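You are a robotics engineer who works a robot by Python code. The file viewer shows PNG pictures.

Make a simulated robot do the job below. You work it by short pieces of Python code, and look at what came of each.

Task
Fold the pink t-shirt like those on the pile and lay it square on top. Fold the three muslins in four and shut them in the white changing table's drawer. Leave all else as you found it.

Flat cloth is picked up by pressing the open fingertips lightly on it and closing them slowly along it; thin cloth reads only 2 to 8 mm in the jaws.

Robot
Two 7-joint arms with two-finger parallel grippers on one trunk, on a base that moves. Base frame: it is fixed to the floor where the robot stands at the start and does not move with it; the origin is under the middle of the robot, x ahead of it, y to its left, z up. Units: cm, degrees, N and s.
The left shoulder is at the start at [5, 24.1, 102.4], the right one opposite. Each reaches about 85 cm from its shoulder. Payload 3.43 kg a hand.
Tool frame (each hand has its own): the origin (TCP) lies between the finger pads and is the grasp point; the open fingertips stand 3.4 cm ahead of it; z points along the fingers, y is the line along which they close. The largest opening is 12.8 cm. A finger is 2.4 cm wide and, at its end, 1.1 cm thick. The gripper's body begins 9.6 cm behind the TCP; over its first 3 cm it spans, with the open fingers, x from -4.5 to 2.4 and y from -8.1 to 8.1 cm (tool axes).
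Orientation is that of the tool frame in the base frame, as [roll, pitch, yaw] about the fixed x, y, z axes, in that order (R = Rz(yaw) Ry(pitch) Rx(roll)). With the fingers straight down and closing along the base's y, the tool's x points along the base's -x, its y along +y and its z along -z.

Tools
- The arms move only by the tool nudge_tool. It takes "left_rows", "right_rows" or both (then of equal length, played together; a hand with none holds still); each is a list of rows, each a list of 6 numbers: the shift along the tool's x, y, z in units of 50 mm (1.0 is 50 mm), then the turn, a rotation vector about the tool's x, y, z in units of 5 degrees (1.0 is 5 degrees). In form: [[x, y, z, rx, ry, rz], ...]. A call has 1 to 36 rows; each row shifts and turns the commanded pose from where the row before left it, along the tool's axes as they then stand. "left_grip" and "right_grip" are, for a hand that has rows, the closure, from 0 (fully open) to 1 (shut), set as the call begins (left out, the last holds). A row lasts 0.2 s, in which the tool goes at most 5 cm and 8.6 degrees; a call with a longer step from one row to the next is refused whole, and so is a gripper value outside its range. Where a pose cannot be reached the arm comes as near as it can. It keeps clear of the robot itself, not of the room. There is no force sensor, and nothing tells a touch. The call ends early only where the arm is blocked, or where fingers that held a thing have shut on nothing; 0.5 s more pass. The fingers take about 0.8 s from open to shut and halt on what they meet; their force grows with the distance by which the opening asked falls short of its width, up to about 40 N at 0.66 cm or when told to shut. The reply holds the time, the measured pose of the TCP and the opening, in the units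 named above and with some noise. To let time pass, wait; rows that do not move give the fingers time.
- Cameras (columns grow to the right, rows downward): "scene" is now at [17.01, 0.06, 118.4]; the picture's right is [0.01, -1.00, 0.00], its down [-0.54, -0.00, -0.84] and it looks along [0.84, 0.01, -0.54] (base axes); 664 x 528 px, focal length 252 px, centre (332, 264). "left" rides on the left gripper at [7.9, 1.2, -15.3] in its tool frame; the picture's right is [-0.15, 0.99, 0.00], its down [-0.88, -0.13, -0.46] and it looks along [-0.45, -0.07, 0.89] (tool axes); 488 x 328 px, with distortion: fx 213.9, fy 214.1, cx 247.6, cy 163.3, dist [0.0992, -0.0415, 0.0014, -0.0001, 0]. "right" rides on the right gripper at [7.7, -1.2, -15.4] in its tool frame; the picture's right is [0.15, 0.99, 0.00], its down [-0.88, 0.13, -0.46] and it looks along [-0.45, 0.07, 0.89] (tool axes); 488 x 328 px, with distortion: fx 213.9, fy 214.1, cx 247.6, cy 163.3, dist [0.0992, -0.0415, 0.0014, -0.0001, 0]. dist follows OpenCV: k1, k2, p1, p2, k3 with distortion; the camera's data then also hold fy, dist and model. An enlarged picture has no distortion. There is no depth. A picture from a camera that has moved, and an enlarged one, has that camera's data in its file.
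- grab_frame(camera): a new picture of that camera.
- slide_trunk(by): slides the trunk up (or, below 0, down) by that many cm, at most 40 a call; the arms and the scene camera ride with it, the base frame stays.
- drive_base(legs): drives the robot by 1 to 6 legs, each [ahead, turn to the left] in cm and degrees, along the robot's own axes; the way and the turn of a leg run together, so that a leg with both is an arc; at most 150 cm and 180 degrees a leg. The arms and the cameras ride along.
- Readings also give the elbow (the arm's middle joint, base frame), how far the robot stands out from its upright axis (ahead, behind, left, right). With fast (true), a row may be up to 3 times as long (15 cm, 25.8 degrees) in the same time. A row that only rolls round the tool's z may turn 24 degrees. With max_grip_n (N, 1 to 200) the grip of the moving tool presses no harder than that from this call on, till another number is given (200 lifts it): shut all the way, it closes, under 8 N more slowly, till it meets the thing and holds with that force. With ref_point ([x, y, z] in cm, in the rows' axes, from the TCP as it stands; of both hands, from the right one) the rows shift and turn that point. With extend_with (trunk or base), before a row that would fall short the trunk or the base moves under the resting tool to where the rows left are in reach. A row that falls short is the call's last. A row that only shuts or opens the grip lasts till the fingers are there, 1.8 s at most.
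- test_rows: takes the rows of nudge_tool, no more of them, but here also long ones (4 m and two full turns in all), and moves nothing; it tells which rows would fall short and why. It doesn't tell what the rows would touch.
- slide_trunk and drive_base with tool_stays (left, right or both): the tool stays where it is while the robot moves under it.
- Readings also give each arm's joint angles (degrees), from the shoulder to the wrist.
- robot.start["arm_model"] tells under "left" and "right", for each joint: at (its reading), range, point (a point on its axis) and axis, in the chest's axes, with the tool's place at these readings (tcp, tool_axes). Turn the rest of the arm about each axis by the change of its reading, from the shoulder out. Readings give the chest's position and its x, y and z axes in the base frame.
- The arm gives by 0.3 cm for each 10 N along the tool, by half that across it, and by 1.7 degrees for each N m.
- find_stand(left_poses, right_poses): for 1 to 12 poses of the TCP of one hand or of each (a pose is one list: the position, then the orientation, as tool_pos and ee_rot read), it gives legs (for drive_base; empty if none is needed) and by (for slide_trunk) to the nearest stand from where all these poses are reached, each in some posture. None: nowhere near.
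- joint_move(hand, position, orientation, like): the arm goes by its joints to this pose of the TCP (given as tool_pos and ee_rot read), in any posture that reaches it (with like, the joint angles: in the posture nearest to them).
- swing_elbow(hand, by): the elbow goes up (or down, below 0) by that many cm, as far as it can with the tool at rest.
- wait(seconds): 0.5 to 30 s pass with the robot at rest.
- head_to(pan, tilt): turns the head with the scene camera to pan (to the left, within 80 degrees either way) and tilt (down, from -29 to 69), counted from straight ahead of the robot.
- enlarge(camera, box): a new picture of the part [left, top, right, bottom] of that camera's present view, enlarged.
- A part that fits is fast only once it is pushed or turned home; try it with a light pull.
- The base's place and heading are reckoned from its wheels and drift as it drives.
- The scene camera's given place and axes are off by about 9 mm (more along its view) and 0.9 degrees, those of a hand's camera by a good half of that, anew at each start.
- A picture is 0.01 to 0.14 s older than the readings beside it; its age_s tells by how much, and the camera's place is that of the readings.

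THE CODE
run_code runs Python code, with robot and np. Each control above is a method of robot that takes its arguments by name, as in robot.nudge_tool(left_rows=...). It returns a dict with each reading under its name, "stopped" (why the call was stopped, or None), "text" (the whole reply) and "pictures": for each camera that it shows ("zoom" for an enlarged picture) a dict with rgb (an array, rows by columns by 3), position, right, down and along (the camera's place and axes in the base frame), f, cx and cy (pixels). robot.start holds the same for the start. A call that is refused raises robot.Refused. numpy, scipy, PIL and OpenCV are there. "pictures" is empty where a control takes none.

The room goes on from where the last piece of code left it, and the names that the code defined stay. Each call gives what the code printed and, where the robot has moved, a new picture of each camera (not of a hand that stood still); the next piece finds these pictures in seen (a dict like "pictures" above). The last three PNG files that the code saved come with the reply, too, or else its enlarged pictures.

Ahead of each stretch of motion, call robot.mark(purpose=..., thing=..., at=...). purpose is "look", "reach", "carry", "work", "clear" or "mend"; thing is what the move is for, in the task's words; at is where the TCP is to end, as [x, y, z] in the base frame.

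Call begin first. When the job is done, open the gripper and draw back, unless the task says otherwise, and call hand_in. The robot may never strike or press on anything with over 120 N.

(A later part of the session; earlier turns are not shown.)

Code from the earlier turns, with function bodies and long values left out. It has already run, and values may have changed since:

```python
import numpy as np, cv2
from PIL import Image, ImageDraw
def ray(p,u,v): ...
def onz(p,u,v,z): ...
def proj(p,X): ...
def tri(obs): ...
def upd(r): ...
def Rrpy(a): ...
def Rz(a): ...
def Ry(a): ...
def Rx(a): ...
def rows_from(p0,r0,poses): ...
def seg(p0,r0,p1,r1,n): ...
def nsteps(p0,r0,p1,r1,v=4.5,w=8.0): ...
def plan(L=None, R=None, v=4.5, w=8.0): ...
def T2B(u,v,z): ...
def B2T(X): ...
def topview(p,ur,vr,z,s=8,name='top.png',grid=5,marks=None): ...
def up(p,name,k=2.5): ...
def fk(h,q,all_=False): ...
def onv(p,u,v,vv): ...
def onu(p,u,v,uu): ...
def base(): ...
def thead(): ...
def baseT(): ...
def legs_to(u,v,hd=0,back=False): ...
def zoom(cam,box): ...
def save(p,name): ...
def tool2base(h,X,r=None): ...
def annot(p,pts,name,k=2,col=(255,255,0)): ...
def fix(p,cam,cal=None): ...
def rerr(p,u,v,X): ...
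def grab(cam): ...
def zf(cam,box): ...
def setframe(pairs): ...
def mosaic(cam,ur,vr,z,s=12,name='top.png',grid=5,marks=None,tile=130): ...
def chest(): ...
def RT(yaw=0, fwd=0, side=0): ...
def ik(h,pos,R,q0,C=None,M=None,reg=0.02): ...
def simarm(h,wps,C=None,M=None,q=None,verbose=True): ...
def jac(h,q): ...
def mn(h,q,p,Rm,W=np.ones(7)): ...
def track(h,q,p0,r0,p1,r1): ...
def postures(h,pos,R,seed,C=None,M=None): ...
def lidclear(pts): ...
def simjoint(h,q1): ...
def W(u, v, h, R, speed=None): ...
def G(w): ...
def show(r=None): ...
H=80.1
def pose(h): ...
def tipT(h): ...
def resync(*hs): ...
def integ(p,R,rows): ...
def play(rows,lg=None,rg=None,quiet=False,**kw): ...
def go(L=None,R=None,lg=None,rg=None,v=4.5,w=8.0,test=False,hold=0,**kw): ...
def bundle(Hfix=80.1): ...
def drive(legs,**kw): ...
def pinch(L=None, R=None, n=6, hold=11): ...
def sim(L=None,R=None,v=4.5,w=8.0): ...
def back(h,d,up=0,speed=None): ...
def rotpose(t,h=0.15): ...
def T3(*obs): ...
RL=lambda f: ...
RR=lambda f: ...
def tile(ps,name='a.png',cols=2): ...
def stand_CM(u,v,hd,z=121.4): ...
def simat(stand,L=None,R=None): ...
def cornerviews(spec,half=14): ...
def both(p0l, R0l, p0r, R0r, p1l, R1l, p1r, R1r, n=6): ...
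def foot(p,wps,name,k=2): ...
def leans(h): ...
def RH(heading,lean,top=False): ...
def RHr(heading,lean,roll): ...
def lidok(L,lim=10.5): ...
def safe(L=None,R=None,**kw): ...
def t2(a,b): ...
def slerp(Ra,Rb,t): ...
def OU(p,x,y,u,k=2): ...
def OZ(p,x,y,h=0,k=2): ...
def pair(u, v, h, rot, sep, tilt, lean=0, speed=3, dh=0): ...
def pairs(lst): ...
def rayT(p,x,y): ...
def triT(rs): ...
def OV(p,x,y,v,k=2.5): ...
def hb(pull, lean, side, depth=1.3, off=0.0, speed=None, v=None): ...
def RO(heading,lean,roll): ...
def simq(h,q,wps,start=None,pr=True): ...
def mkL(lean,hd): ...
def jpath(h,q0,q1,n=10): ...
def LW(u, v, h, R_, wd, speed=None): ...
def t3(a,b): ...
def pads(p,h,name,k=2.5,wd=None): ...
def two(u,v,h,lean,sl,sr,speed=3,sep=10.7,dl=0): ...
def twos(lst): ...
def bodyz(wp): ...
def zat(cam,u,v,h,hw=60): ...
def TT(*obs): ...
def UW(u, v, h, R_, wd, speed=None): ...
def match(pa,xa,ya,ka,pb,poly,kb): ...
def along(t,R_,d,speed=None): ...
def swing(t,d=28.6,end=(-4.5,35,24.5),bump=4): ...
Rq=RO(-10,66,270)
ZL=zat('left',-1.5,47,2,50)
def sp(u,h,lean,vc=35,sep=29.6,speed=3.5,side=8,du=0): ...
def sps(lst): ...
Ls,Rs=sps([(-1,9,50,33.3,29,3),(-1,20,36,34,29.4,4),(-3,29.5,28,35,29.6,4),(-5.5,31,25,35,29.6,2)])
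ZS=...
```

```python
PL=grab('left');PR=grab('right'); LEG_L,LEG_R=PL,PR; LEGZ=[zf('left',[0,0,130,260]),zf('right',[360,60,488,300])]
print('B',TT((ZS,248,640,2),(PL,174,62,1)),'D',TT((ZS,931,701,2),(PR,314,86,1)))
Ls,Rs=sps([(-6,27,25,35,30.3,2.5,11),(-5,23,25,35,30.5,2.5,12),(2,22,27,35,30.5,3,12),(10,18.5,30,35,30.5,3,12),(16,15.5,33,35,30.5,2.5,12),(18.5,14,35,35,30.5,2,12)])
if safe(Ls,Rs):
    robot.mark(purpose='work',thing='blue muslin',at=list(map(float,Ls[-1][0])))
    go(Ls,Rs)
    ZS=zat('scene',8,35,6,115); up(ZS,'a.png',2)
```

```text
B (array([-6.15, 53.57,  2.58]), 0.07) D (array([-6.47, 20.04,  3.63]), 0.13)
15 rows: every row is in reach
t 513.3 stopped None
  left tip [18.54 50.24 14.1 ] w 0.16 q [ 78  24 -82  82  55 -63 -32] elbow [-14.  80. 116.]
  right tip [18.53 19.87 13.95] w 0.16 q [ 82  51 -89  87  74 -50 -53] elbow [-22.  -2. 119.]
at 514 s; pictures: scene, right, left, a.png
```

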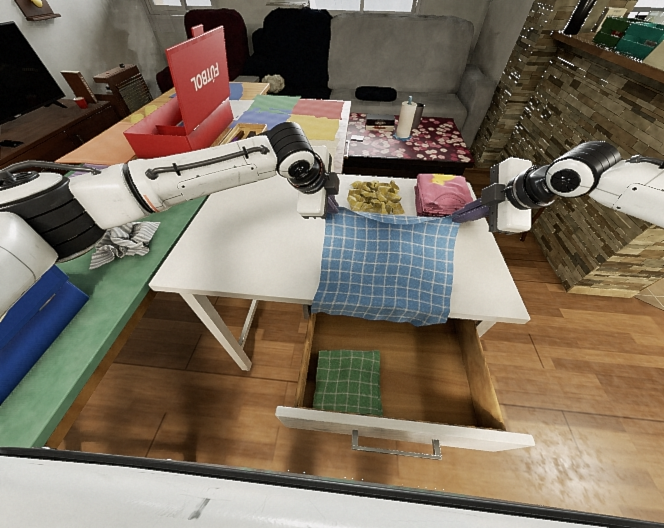

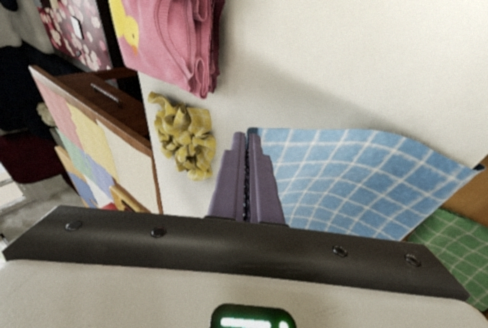

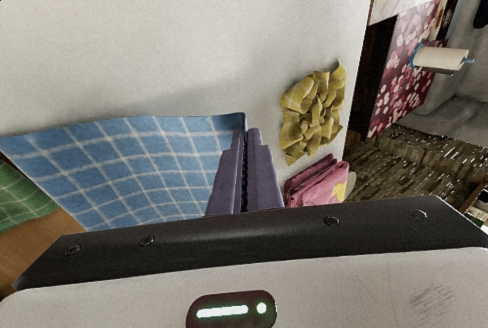

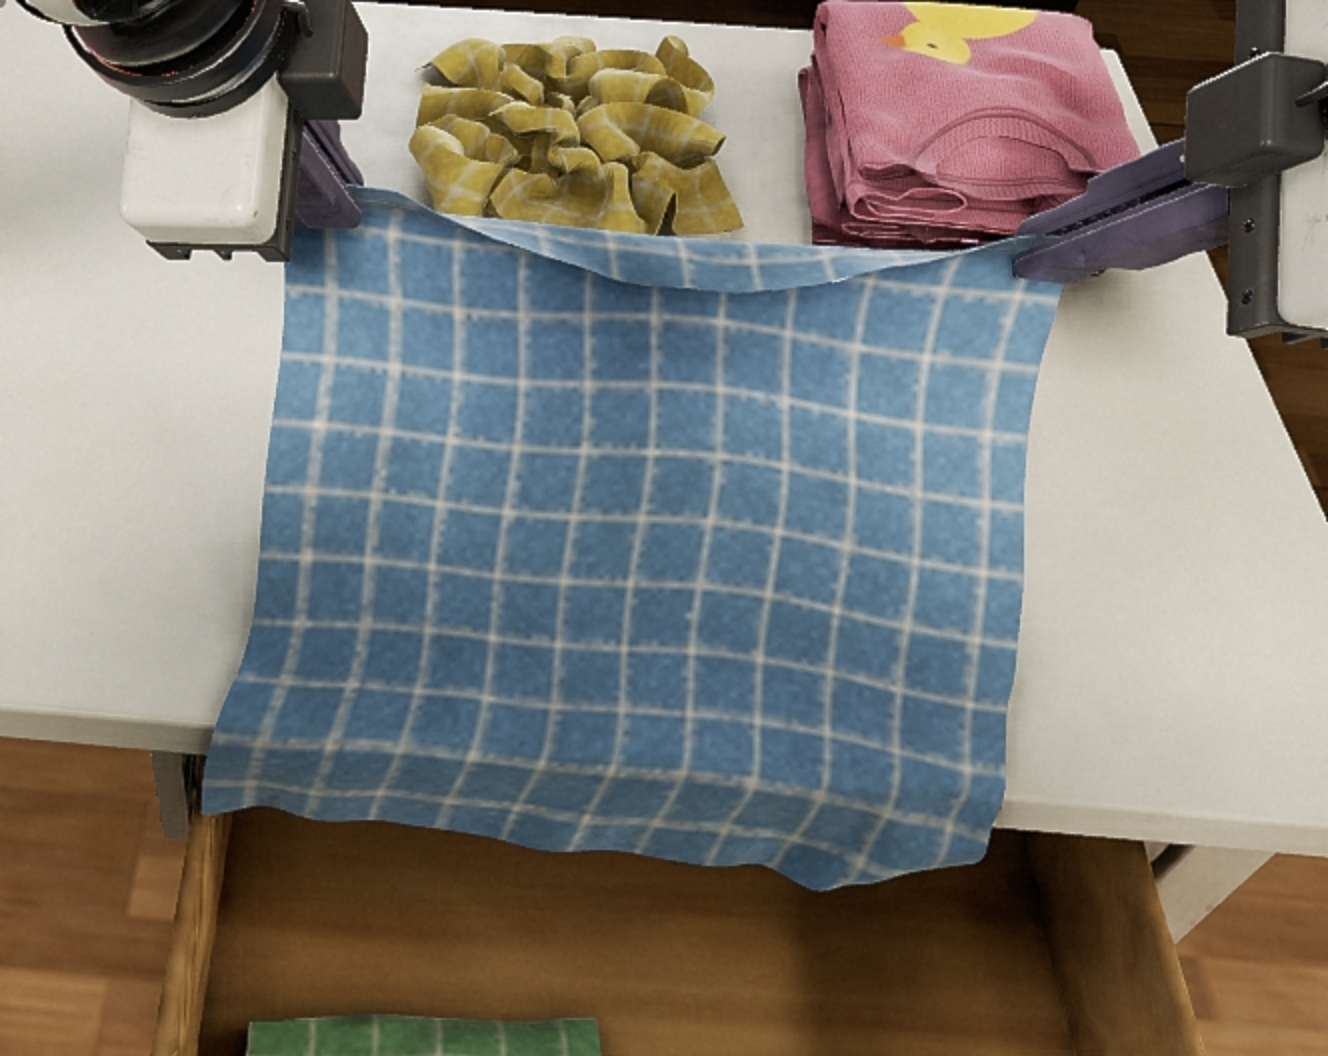

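```python
Ls,Rs=sps([(23.3,13.5,39,35.6,30.7,1.8,13)])
if safe(Ls,Rs):
    go(Ls,Rs)
    ZS=zat('scene',8,35,6,115); up(ZS,'a.png',2)
```

```text
3 rows: every row is in reach
t 515.7 stopped None
  left tip [23.39 50.92 13.6 ] w 0.16 q [ 77  21 -81  72  54 -55 -37] elbow [-14.  79. 115.]
  right tip [23.32 20.35 13.47] w 0.16 q [ 80  45 -87  76  75 -44 -60] elbow [-20.   1. 117.]
at 516 s; pictures: scene, right, left, a.png
```

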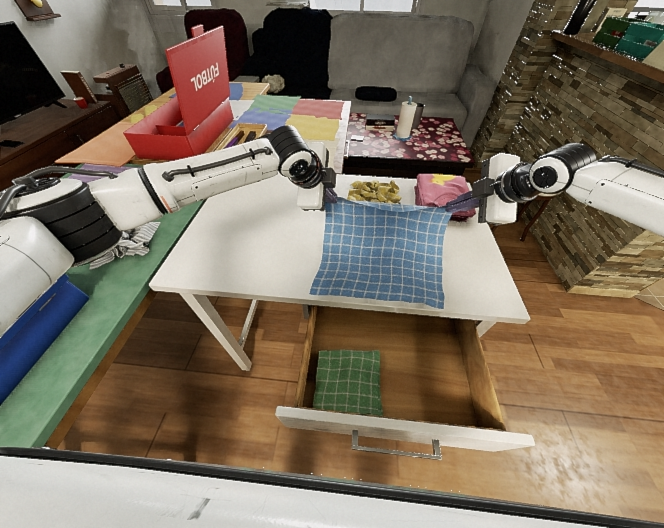

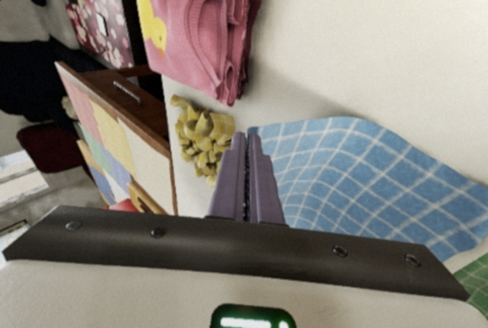

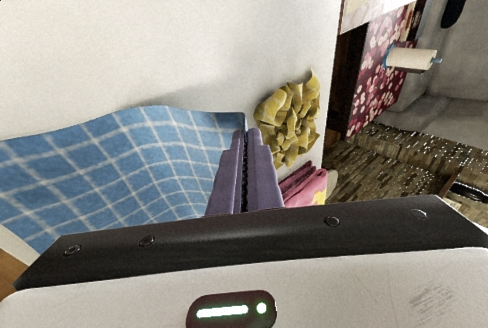

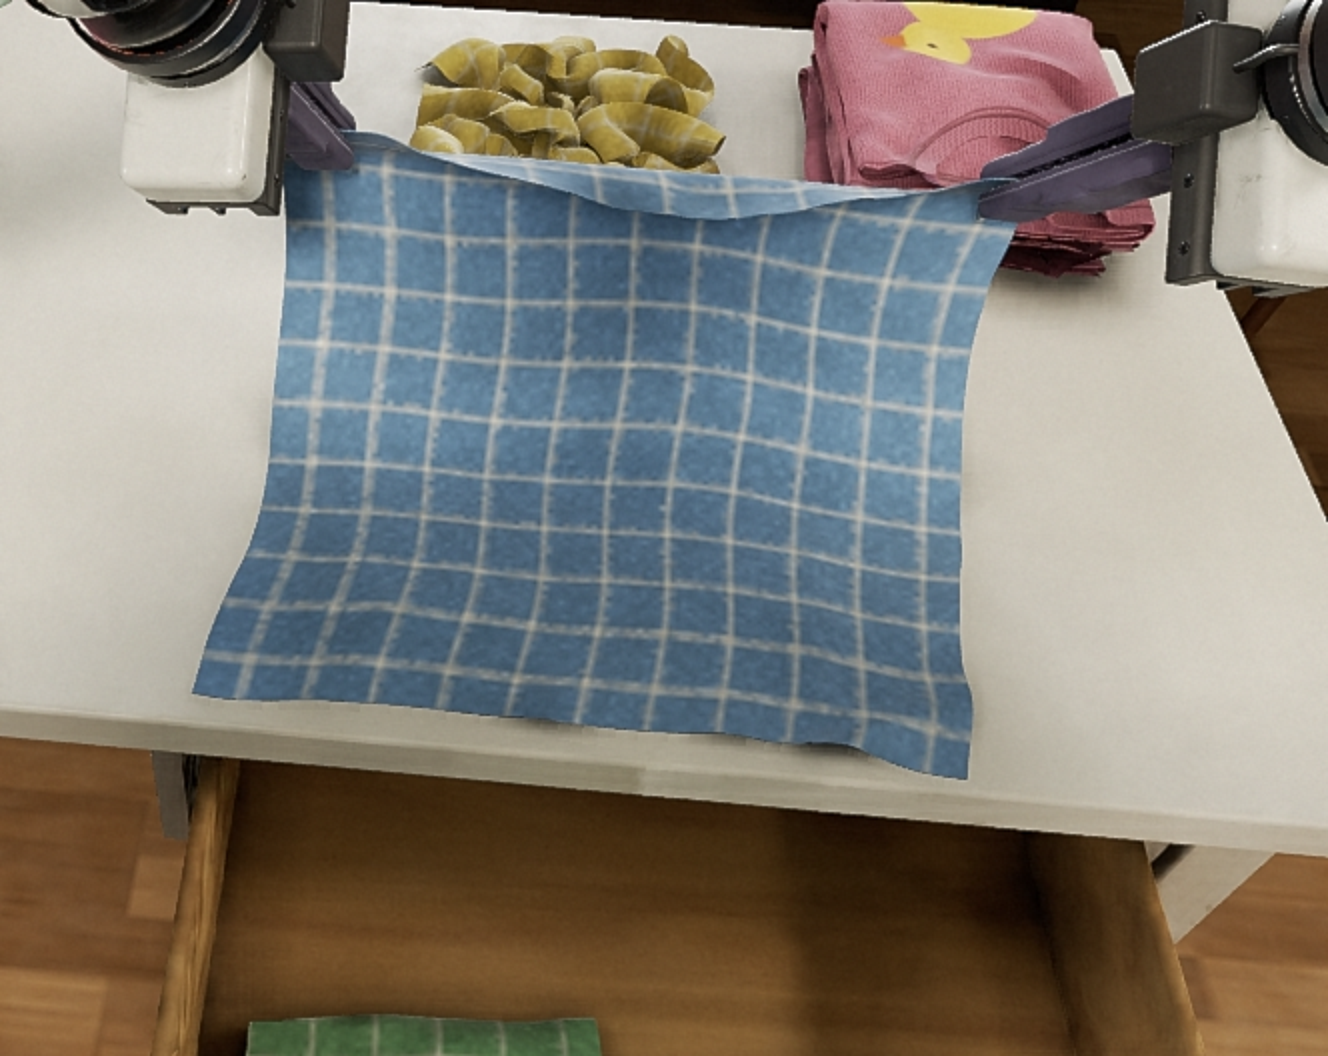

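```python
Bc=OZ(ZS,193,692,0.2); Dc=OZ(ZS,968,779,0.2); print(Bc,Dc,[OZ(ZS,x,y,0.2).tolist() for x,y in [(370,702),(580,722),(790,742),(228,600),(250,550),(968,680),(961,580)]])
vc=(Bc[1]+Dc[1])/2-0.15; du=(Bc[0]-Dc[0])/2; uh=(Bc[0]+Dc[0])/2; print(vc,du,uh)
Ls,Rs=sps([(19,13.5,39,36.2,30.7,3,13),(13,11.5,39,vc-0.2,30.7,3,13),(7.5,7,39,vc,30.7,2.5,13,du),(uh+3.0,3.0,39,vc,30.7,1.8,13,du)])
if safe(Ls,Rs):
    go(Ls,Rs)
    ZS=zat('scene',8,37,2,105); up(ZS,'a.png',2)
    ZL=zat('left',4,52,1,120); ZR=zat('right',4,22,1,120); tile([pads(ZL,'left',None,1.6),pads(ZR,'right',None,1.6)],'b.png')
```

```text
[ 1.4 54.8] [ 0.5 21.7] [[1.7, 47.1], [1.6, 38.0], [1.5, 29.0], [6.5, 54.0], [9.6, 53.4], [5.6, 20.8], [11.3, 20.0]]
38.1 0.44999999999999996 0.95
11 rows: every row is in reach
t 518.8 stopped None
  left tip [ 4.43 53.55  3.13] w 0.16 q [ 60  40 -90 113  23 -62  -7] elbow [-21.  88. 109.]
  right tip [ 3.43 22.86  2.92] w 0.16 q [ 60  65 -92 118  29 -42 -17] elbow [-30.  -6. 114.]
at 519 s; pictures: scene, right, left, a.png, b.png
```

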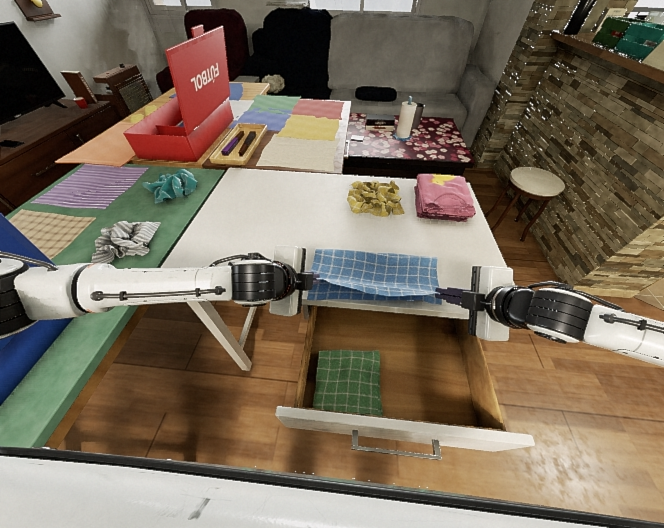

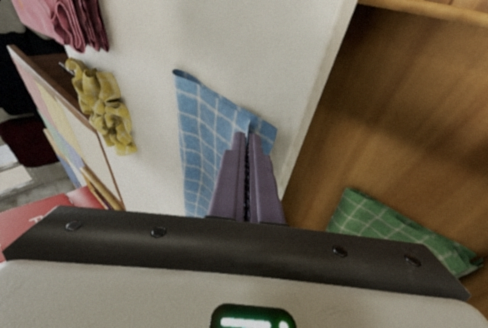

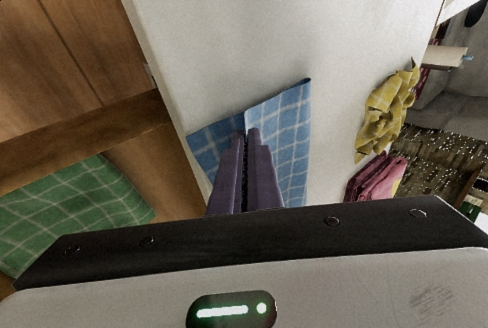

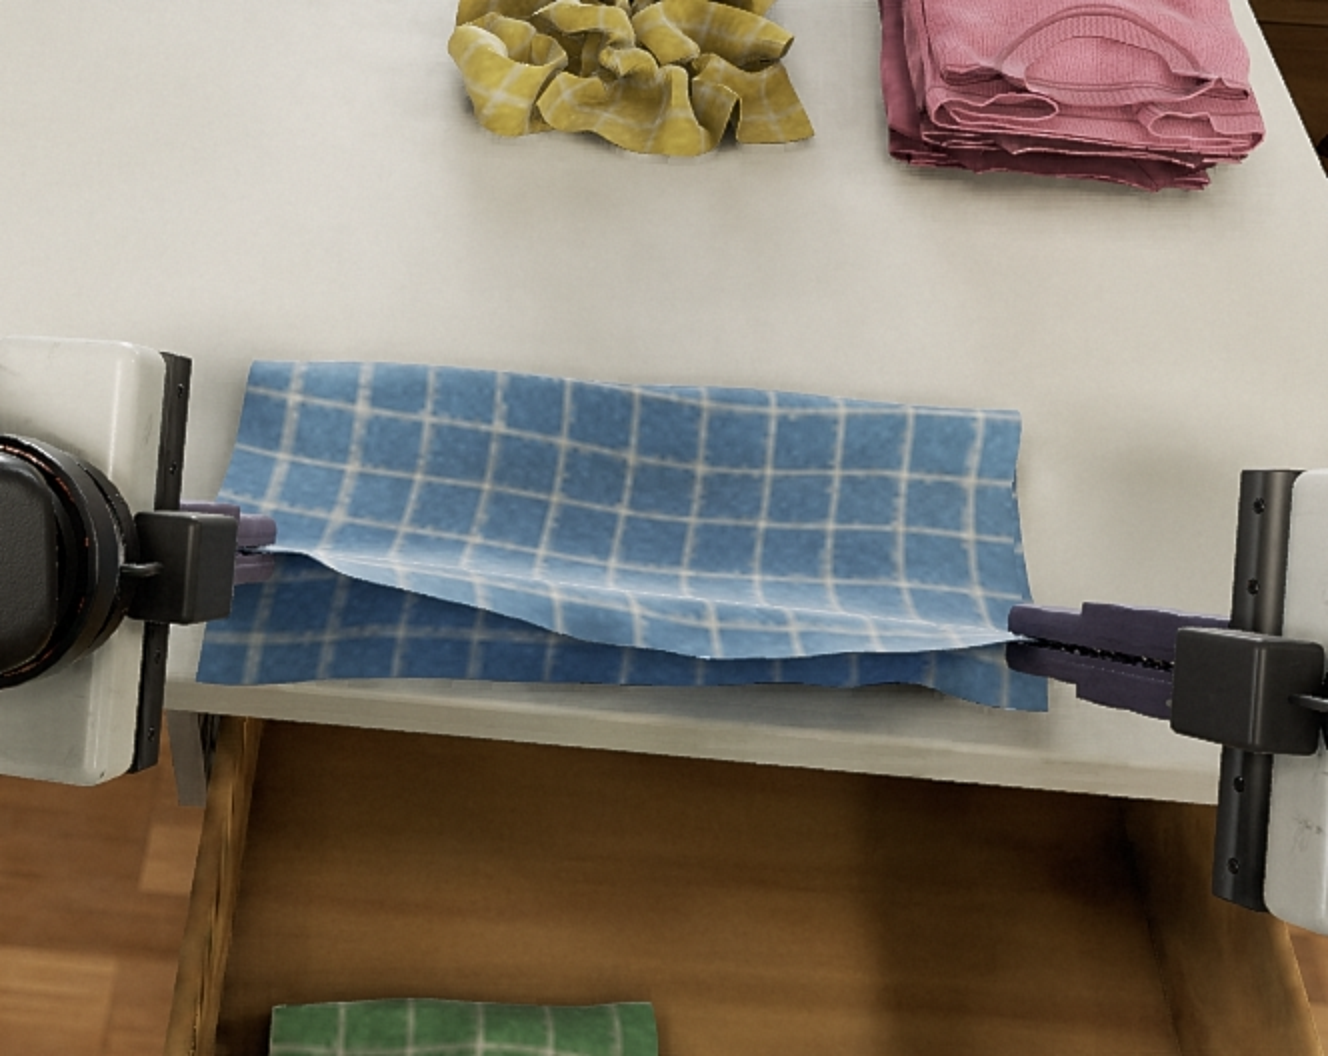

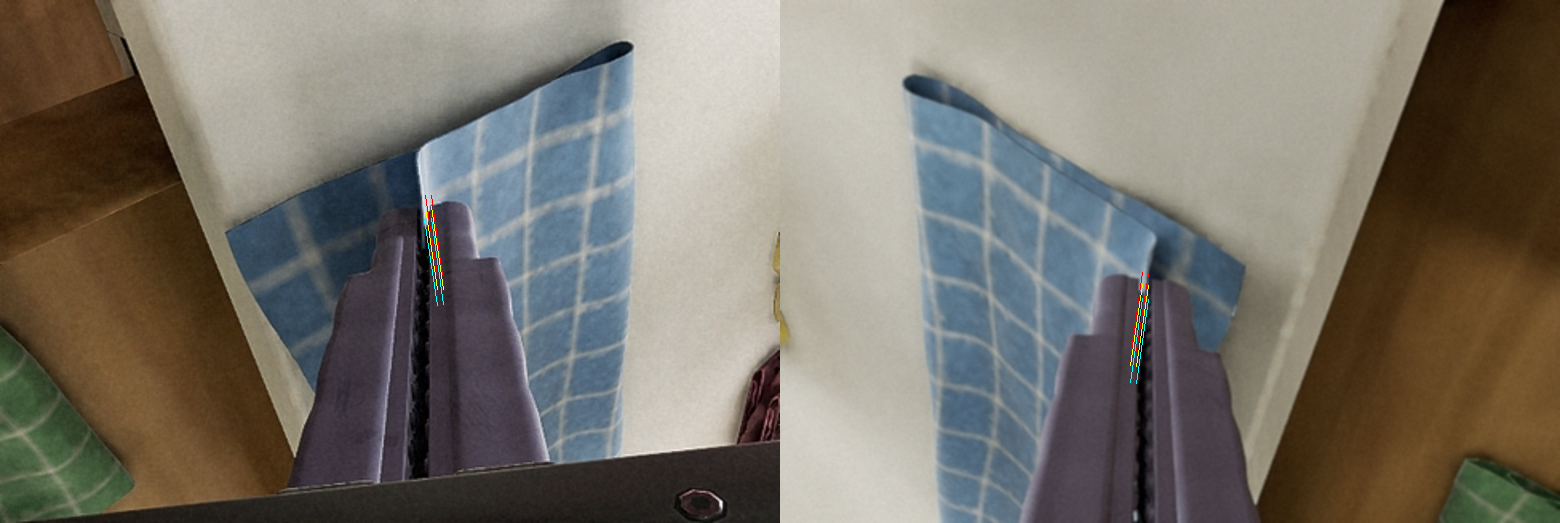

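```python
print('B',OZ(ZS,197,681,0.2),OZ(ZL,226,232,0.2,1.6),'D',OZ(ZS,1047,711,0.2),OZ(ZR,465,266,0.2,1.6))
print('foldL',TT((ZS,252,362,2),(ZL,632,44,1.6)),'foldR',TT((ZS,1019,411,2),(ZR,124,80,1.6)))
print('hem',[OZ(ZS,x,y,0.2).tolist() for x,y in [(320,680),(470,680),(620,685),(780,688),(900,684)]])
print('fold',[OZ(ZS,x,y,0.8).tolist() for x,y in [(370,363),(500,372),(640,384),(780,390),(910,405)]])
print('top edge mid',[OZ(ZS,710,658,h).tolist() for h in (2,3,4)])
print('kink',OZ(ZL,420,148,1.5,1.6),OZ(ZR,376,235,1.5,1.6))
```

```text
B [-0.3 55.1] [-0.2 55. ] D [ 1.8 21.9] [ 2.  21.6]
foldL (array([15.63, 55.05,  1.46]), 0.13) foldR (array([16.69, 20.85,  1.18]), 0.03)
hem [[0.3, 50.3], [0.9, 44.4], [1.3, 38.5], [1.8, 32.3], [2.4, 27.5]]
fold [[16.9, 49.9], [17.0, 43.9], [16.9, 37.6], [17.2, 31.3], [16.9, 25.5]]
top edge mid [[1.7, 35.3], [1.0, 35.5], [0.4, 35.8]]
kink [ 5.6 55.3] [ 4.3 21.2]
at 519 s; pictures: none, as the robot has not moved
```

```python
Ls=[W(2.6,53.6,2.0,RT(270,41,-13),1.2),W(1.4,53.6,1.4,RT(270,42,-13),1)]
Rs=[W(3.2,23.0,2.0,RT(90,41,13),1.2),W(3.0,23.1,1.4,RT(90,42,13),1)]
go(Ls,Rs)
robot.mark(purpose='clear',thing='blue muslin',at=list(map(float,back('left',5,0.5)[0])))
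go([back('left',0.3,0.1,0.1),back('left',5,0.5,1.7)],[back('right',0.3,0.1,0.1),back('right',5,0.5,1.7)],lg=G(1.7),rg=G(1.7))
ZS=zat('scene',8,37,0,105); up(ZS,'a.png',2)
mosaic('scene',(-5,25),(15,62),H+0.3,s=26,name='top.png')
```

```text
t 520.3 stopped None
  left tip [ 1.52 53.71  1.48] w 0.16 q [ 54  41 -91 118  12 -63  -2] elbow [-23.  88. 107.]
  right tip [ 2.98 23.18  1.31] w 0.16 q [ 54  64 -90 118  18 -41 -10] elbow [-30.  -6. 112.]
t 522.4 stopped None
  left tip [-1.73 54.9   5.57] w 1.68 q [ 56  46 -90 129  14 -70  -2] elbow [-24.  90. 108.]
  right tip [-0.25 21.98  5.39] w 1.68 q [ 56  73 -89 128  21 -44 -12] elbow [-33.  -8. 115.]
at 522 s; pictures: scene, right, left, a.png, top.png
```

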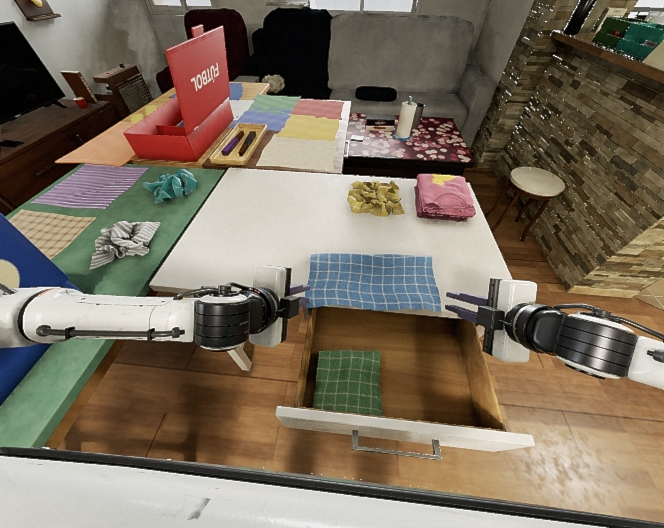

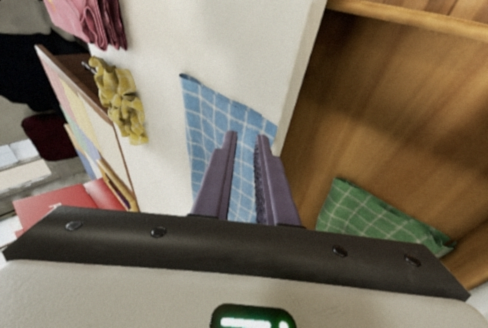

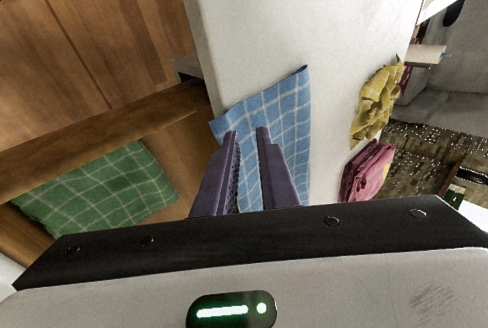

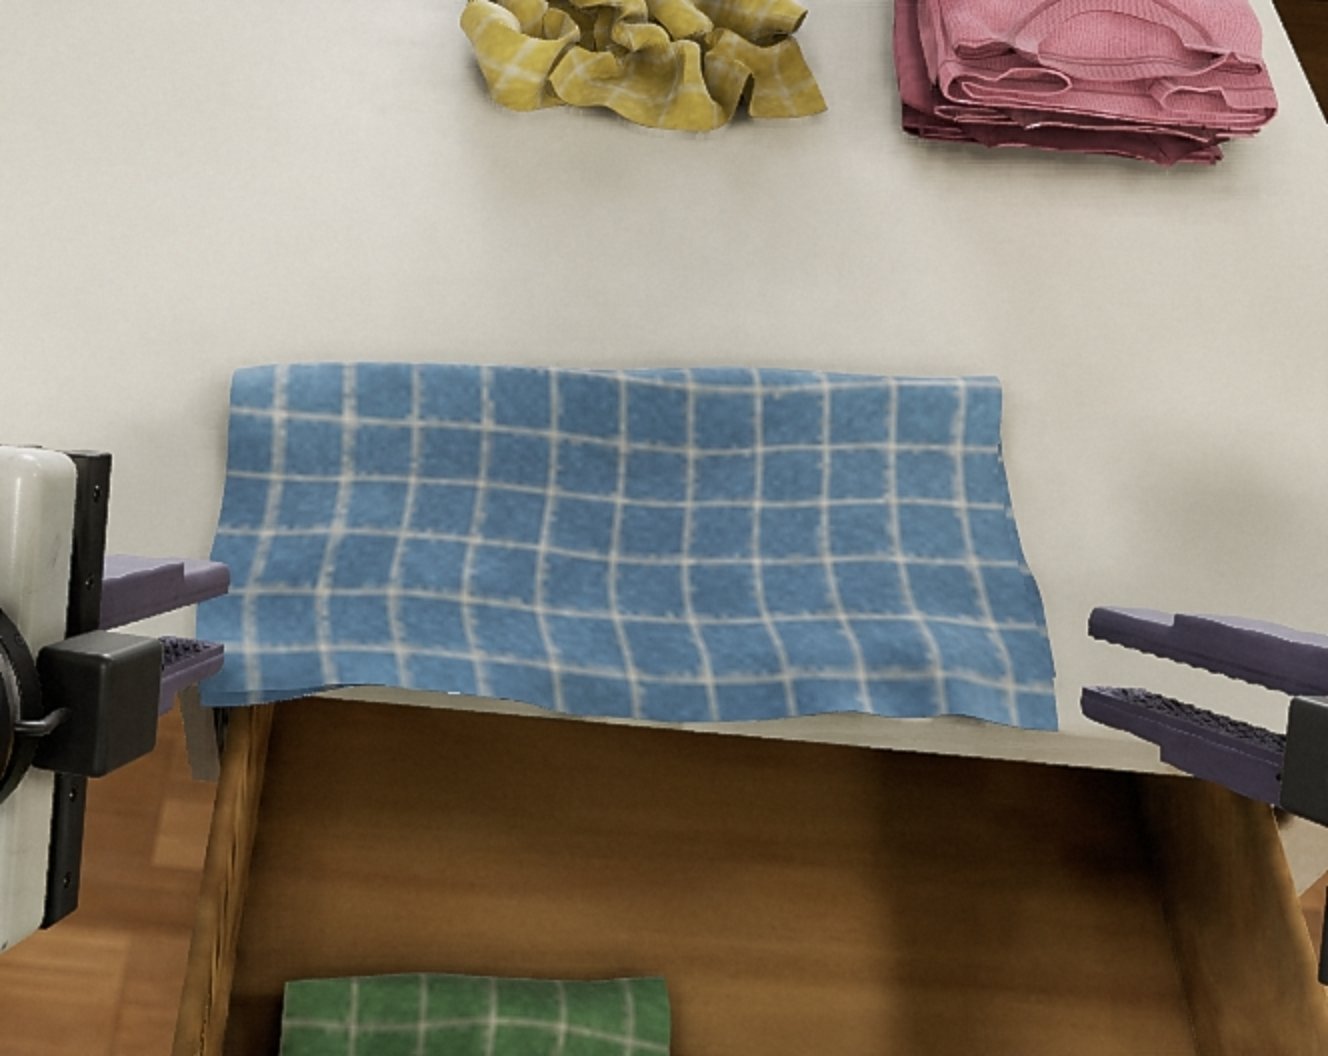

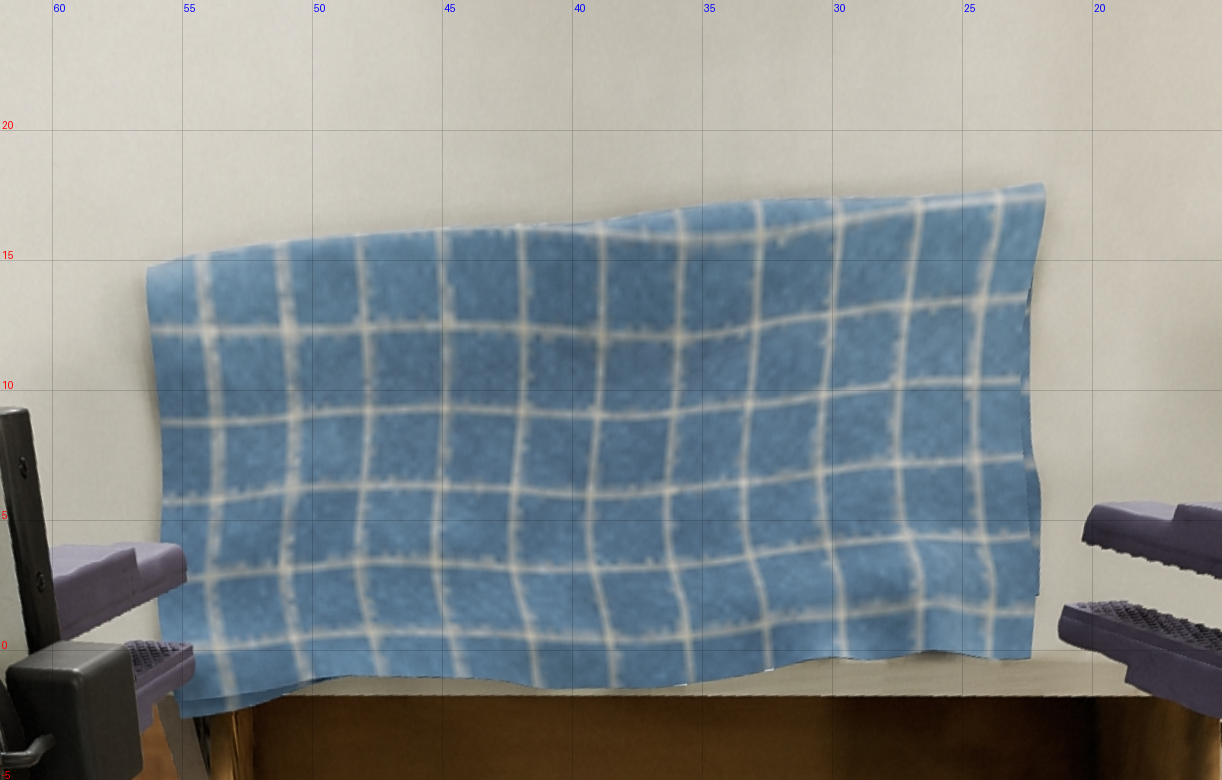

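```python
up(zf('right',[170,65,300,160]),'a.png',2.4)
RF=RT(180,8,0); RN=RT(360,15,0)
Rs=[W(5,26,9,RT(130,27,7),3.5),W(11.5,33,5,RT(175,10,0),3.5),W(12.0,33.5,1.6,RF,2),W(12.0,33.5,0.2,RF,0.7)]
Ls=[W(-3,50,9,RT(310,30,-7),3.5),W(-2.5,42,7,RT(352,18,0),3.5),W(-2,40,6,RN,2),W(-2,39.5,5.5,RN,0.7)]
sim(Ls+[W(2.2,39,0.3,RN)],Rs+[W(15.5,33.5,0.2,RF),W(15.2,39,0.2,RT(180,6,0))]); print(safe(Ls+[W(2.2,39,0.3,RN)],Rs+[W(15.5,33.5,0.2,RF)]))
```

```text
l [-4.7 50.4 92. ] q [ 54  28 -73 124  33 -95  29] err 0.0 elbow [-20.  82. 105.] wrist [-16.  53. 112.] lid 14.7
l [-3.6 42.  90.3] q [  50    2  -64   98   31 -108   63] err 0.0 elbow [-19.  69. 102.] wrist [-11.  42. 113.] lid 24.1
l [-2.9 40.  89.4] q [  49   -2  -62   90   31 -107   67] err 0.0 elbow [-19.  67. 102.] wrist [ -9.  40. 112.] lid 35.2
l [-2.9 39.5 88.9] q [  49   -3  -63   89   30 -106   68] err 0.0 elbow [-19.  66. 102.] wrist [ -9.  40. 112.] lid 36.1
l [ 1.3 39.  83.7] q [ 49  -5 -64  74  29 -94  62] err 0.0 elbow [-19.  65. 102.] wrist [ -5.  39. 106.] lid 36.1
r [ 3.5 25.6 92.1] q [ 80  53 -94 114  57 -64 -63] err 0.0 elbow [-23.  -2. 118.] wrist [ -7.  23. 113.] 
r [10.9 33.  88.4] q [  84   22  -98   71   80  -72 -122] err 0.0 elbow [-13.  12. 118.] wrist [  7.  33. 112.] 
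r [11.5 33.5 85.1] q [  80   18  -99   63   81  -70 -131] err 0.0 elbow [-13.  14. 116.] wrist [  8.  33. 108.] 
r [11.5 33.5 83.7] q [  79   17  -99   62   80  -69 -132] err 0.0 elbow [-13.  14. 115.] wrist [  8.  33. 107.] 
r [15.  33.5 83.7] q [  78   10  -97   46   83  -69 -141] err 0.0 elbow [-13.  18. 115.] wrist [ 12.  33. 107.] 
r [14.8 39.  83.7] q [  77   -1  -97   32   85  -71 -144] err 0.0 elbow [-13.  24. 114.] wrist [ 12.  39. 107.] 
18 rows: every row is in reach
True
at 522 s; pictures: scene, a.png
```

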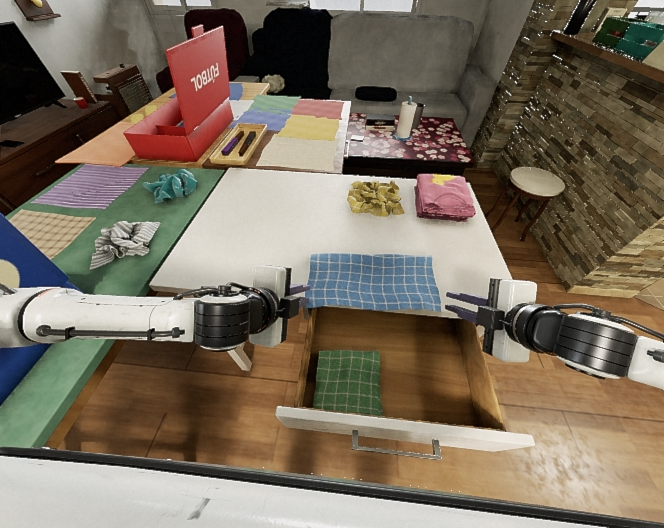

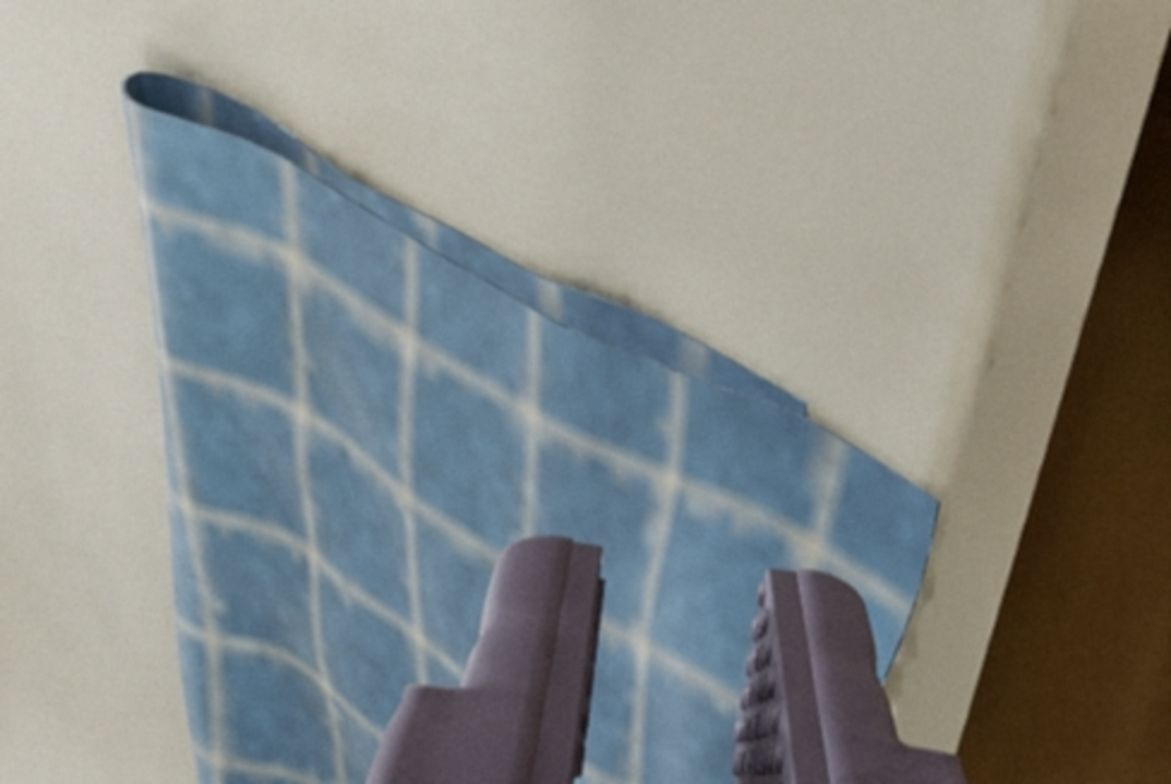

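```python
robot.mark(purpose='work',thing='blue muslin',at=list(map(float,W(15.2,33.5,0.2,RF)[0])))
go(Ls,Rs,lg=G(9),rg=G(12))
go(None,[W(15.2,33.5,0.2,RF,0.7)])
ZL=zat('left',1,38,0,130); pads(ZL,'left','a.png',2.4); ZS=zat('scene',8,37,0,105); up(ZS,'b.png',2)
```

```text
t 526.2 stopped None
  left tip [-1.95 39.61  5.59] w 8.96 q [  50   -3  -63   89   31 -106   68] elbow [-19.  66. 102.]
  right tip [12.01 33.62  0.21] w 12.04 q [  80   17 -101   62   82  -68 -132] elbow [-13.  14. 116.]
t 527.6 stopped None
  left tip [-1.95 39.62  5.59] w 8.96 q [  50   -3  -63   89   31 -106   68] elbow [-19.  66. 102.]
  right tip [15.13 33.55  0.2 ] w 12.04 q [  79   11  -99   47   84  -68 -141] elbow [-13.  17. 115.]
at 528 s; pictures: scene, right, left, a.png, b.png
```

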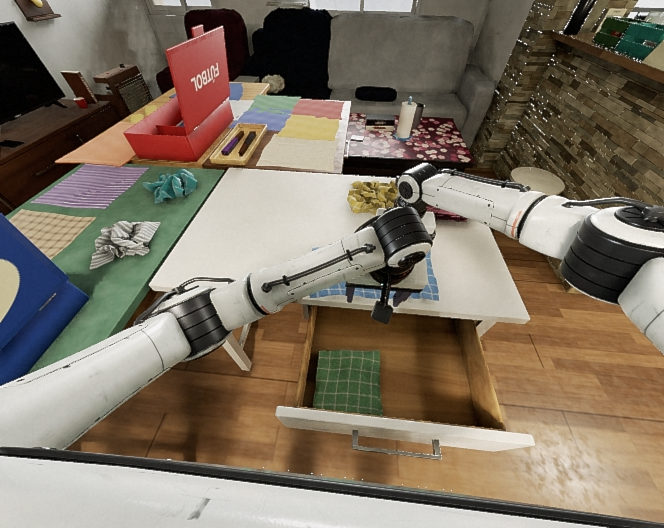

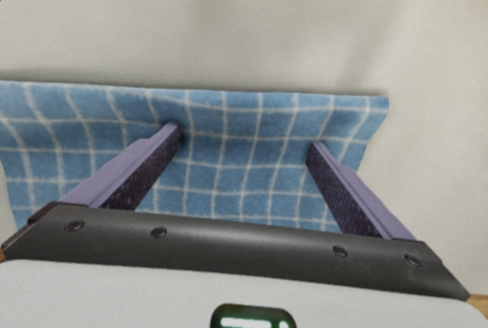

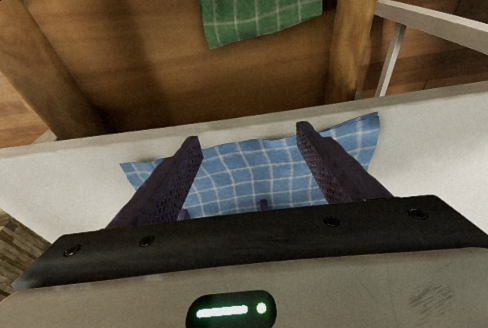

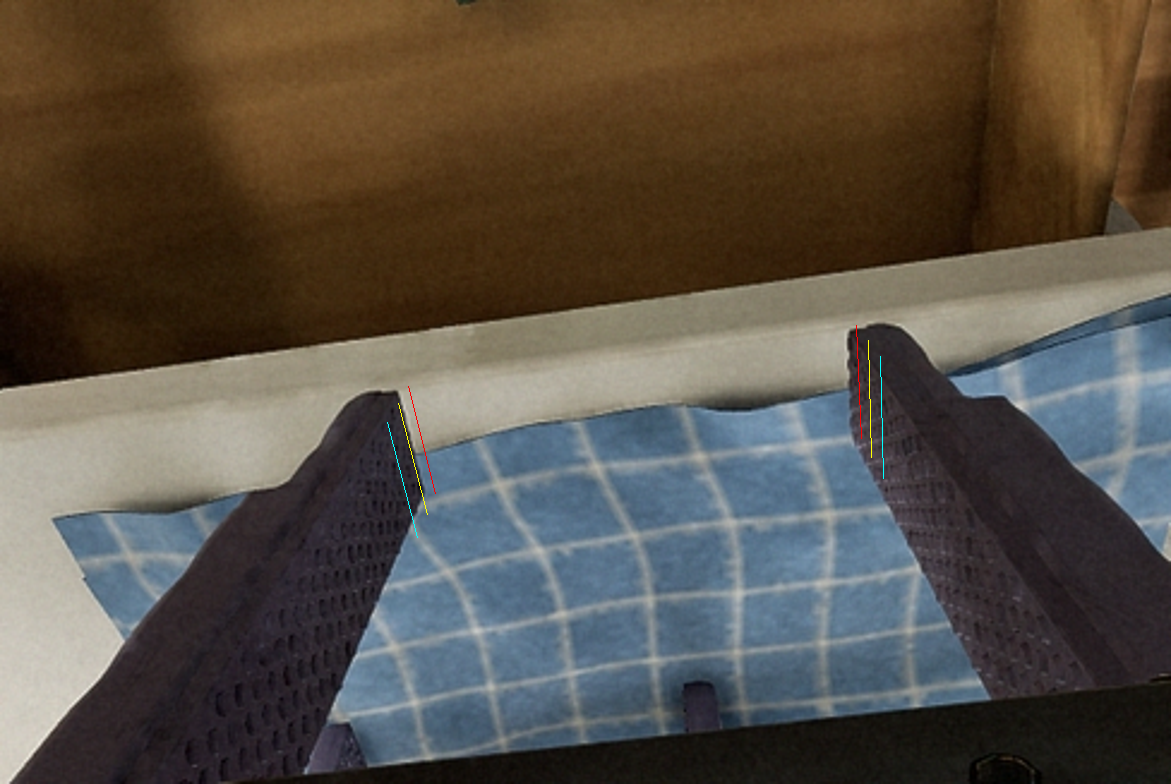

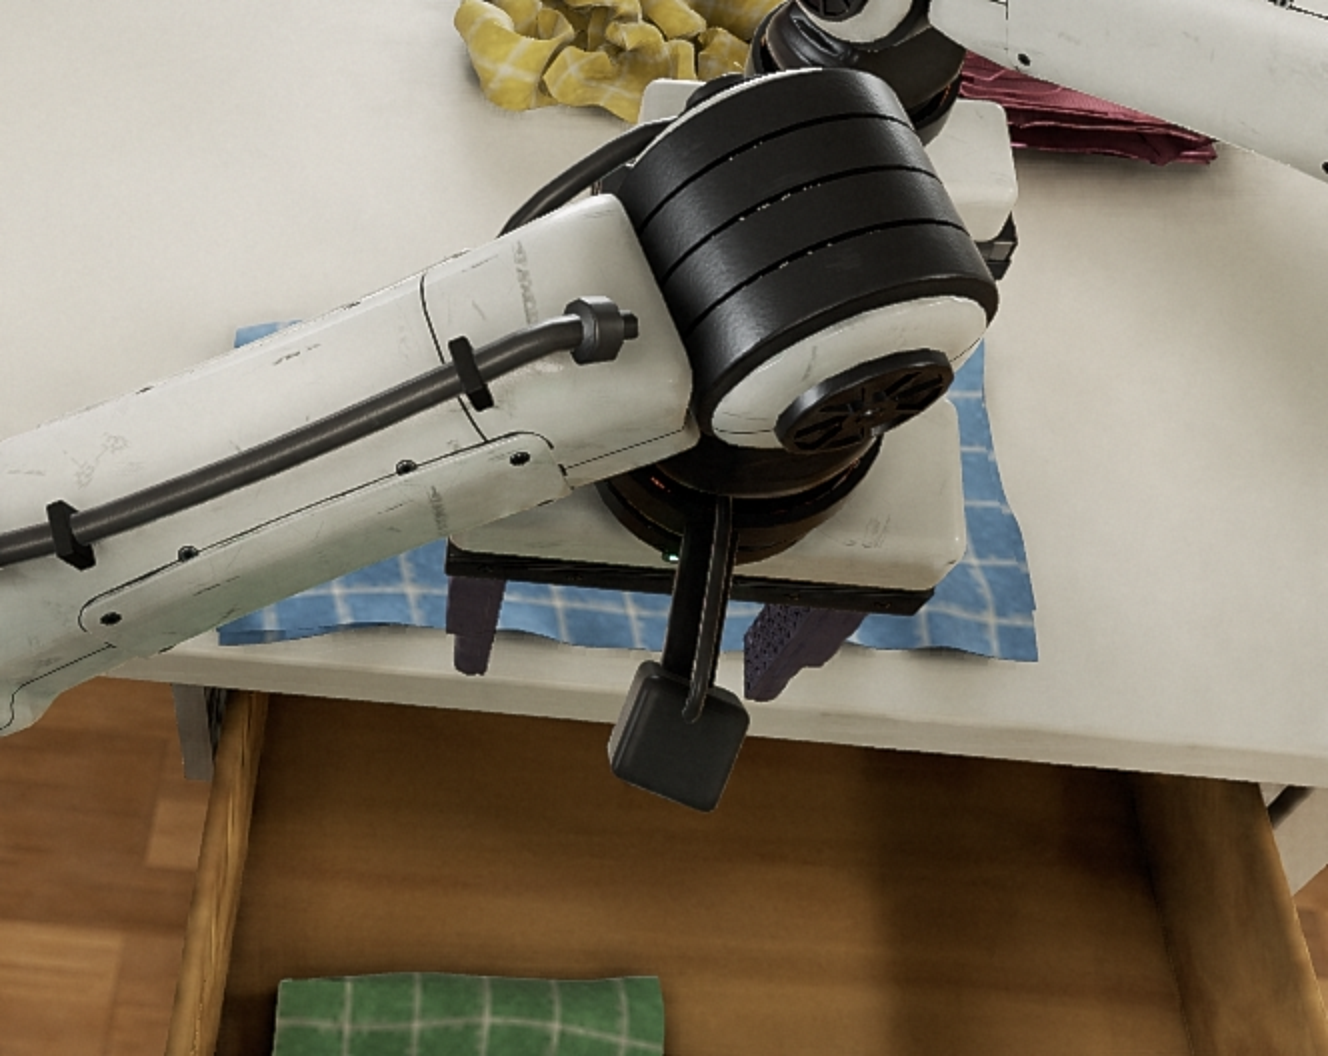

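```python
PR=grab('right'); up(PR,'a.png',2.6)
ZL1=zf('left',[105,135,215,205]); ZL2=zf('left',[290,100,400,170]); tile([ZL1,ZL2],'b.png'); up({'rgb':np.array(Image.open('b.png'))},'b.png',1.5)
print('top edge',[OZ(ZL,x,y,0.3,2.4).tolist() for x,y in [(53,520),(180,510),(430,450),(580,420),(690,405),(750,410),(840,390),(960,375),(1170,315)]])
print('low corner',OZ(ZL,83,578,0.2,2.4),'scene',OZ(ZS,1038,660,.3),OZ(ZS,1034,610,.2),'left',OZ(ZS,219,643,.2),OZ(ZS,220,630,.3),OZ(ZS,237,327,1))
print('fold',[OZ(PR,x,y,1.0,1).tolist() for x,y in [(0,81),(100,84),(185,89),(250,92),(320,94),(388,97)]])
```

```text
top edge [[2.8, 22.3], [3.1, 26.0], [2.1, 33.6], [1.8, 37.8], [1.8, 40.8], [2.2, 42.4], [2.0, 44.8], [2.0, 48.0], [1.0, 53.2]]
low corner [ 5.3 21.9] scene [ 2.8 22.4] [ 5.3 22.1] left [ 0.3 54.6] [ 0.9 54.6] [16.7 56.2]
fold [[17.5, 52.9], [18.4, 45.6], [19.0, 39.2], [19.6, 33.9], [20.2, 28.2], [20.7, 22.6]]
at 528 s; pictures: a.png, b.png
```

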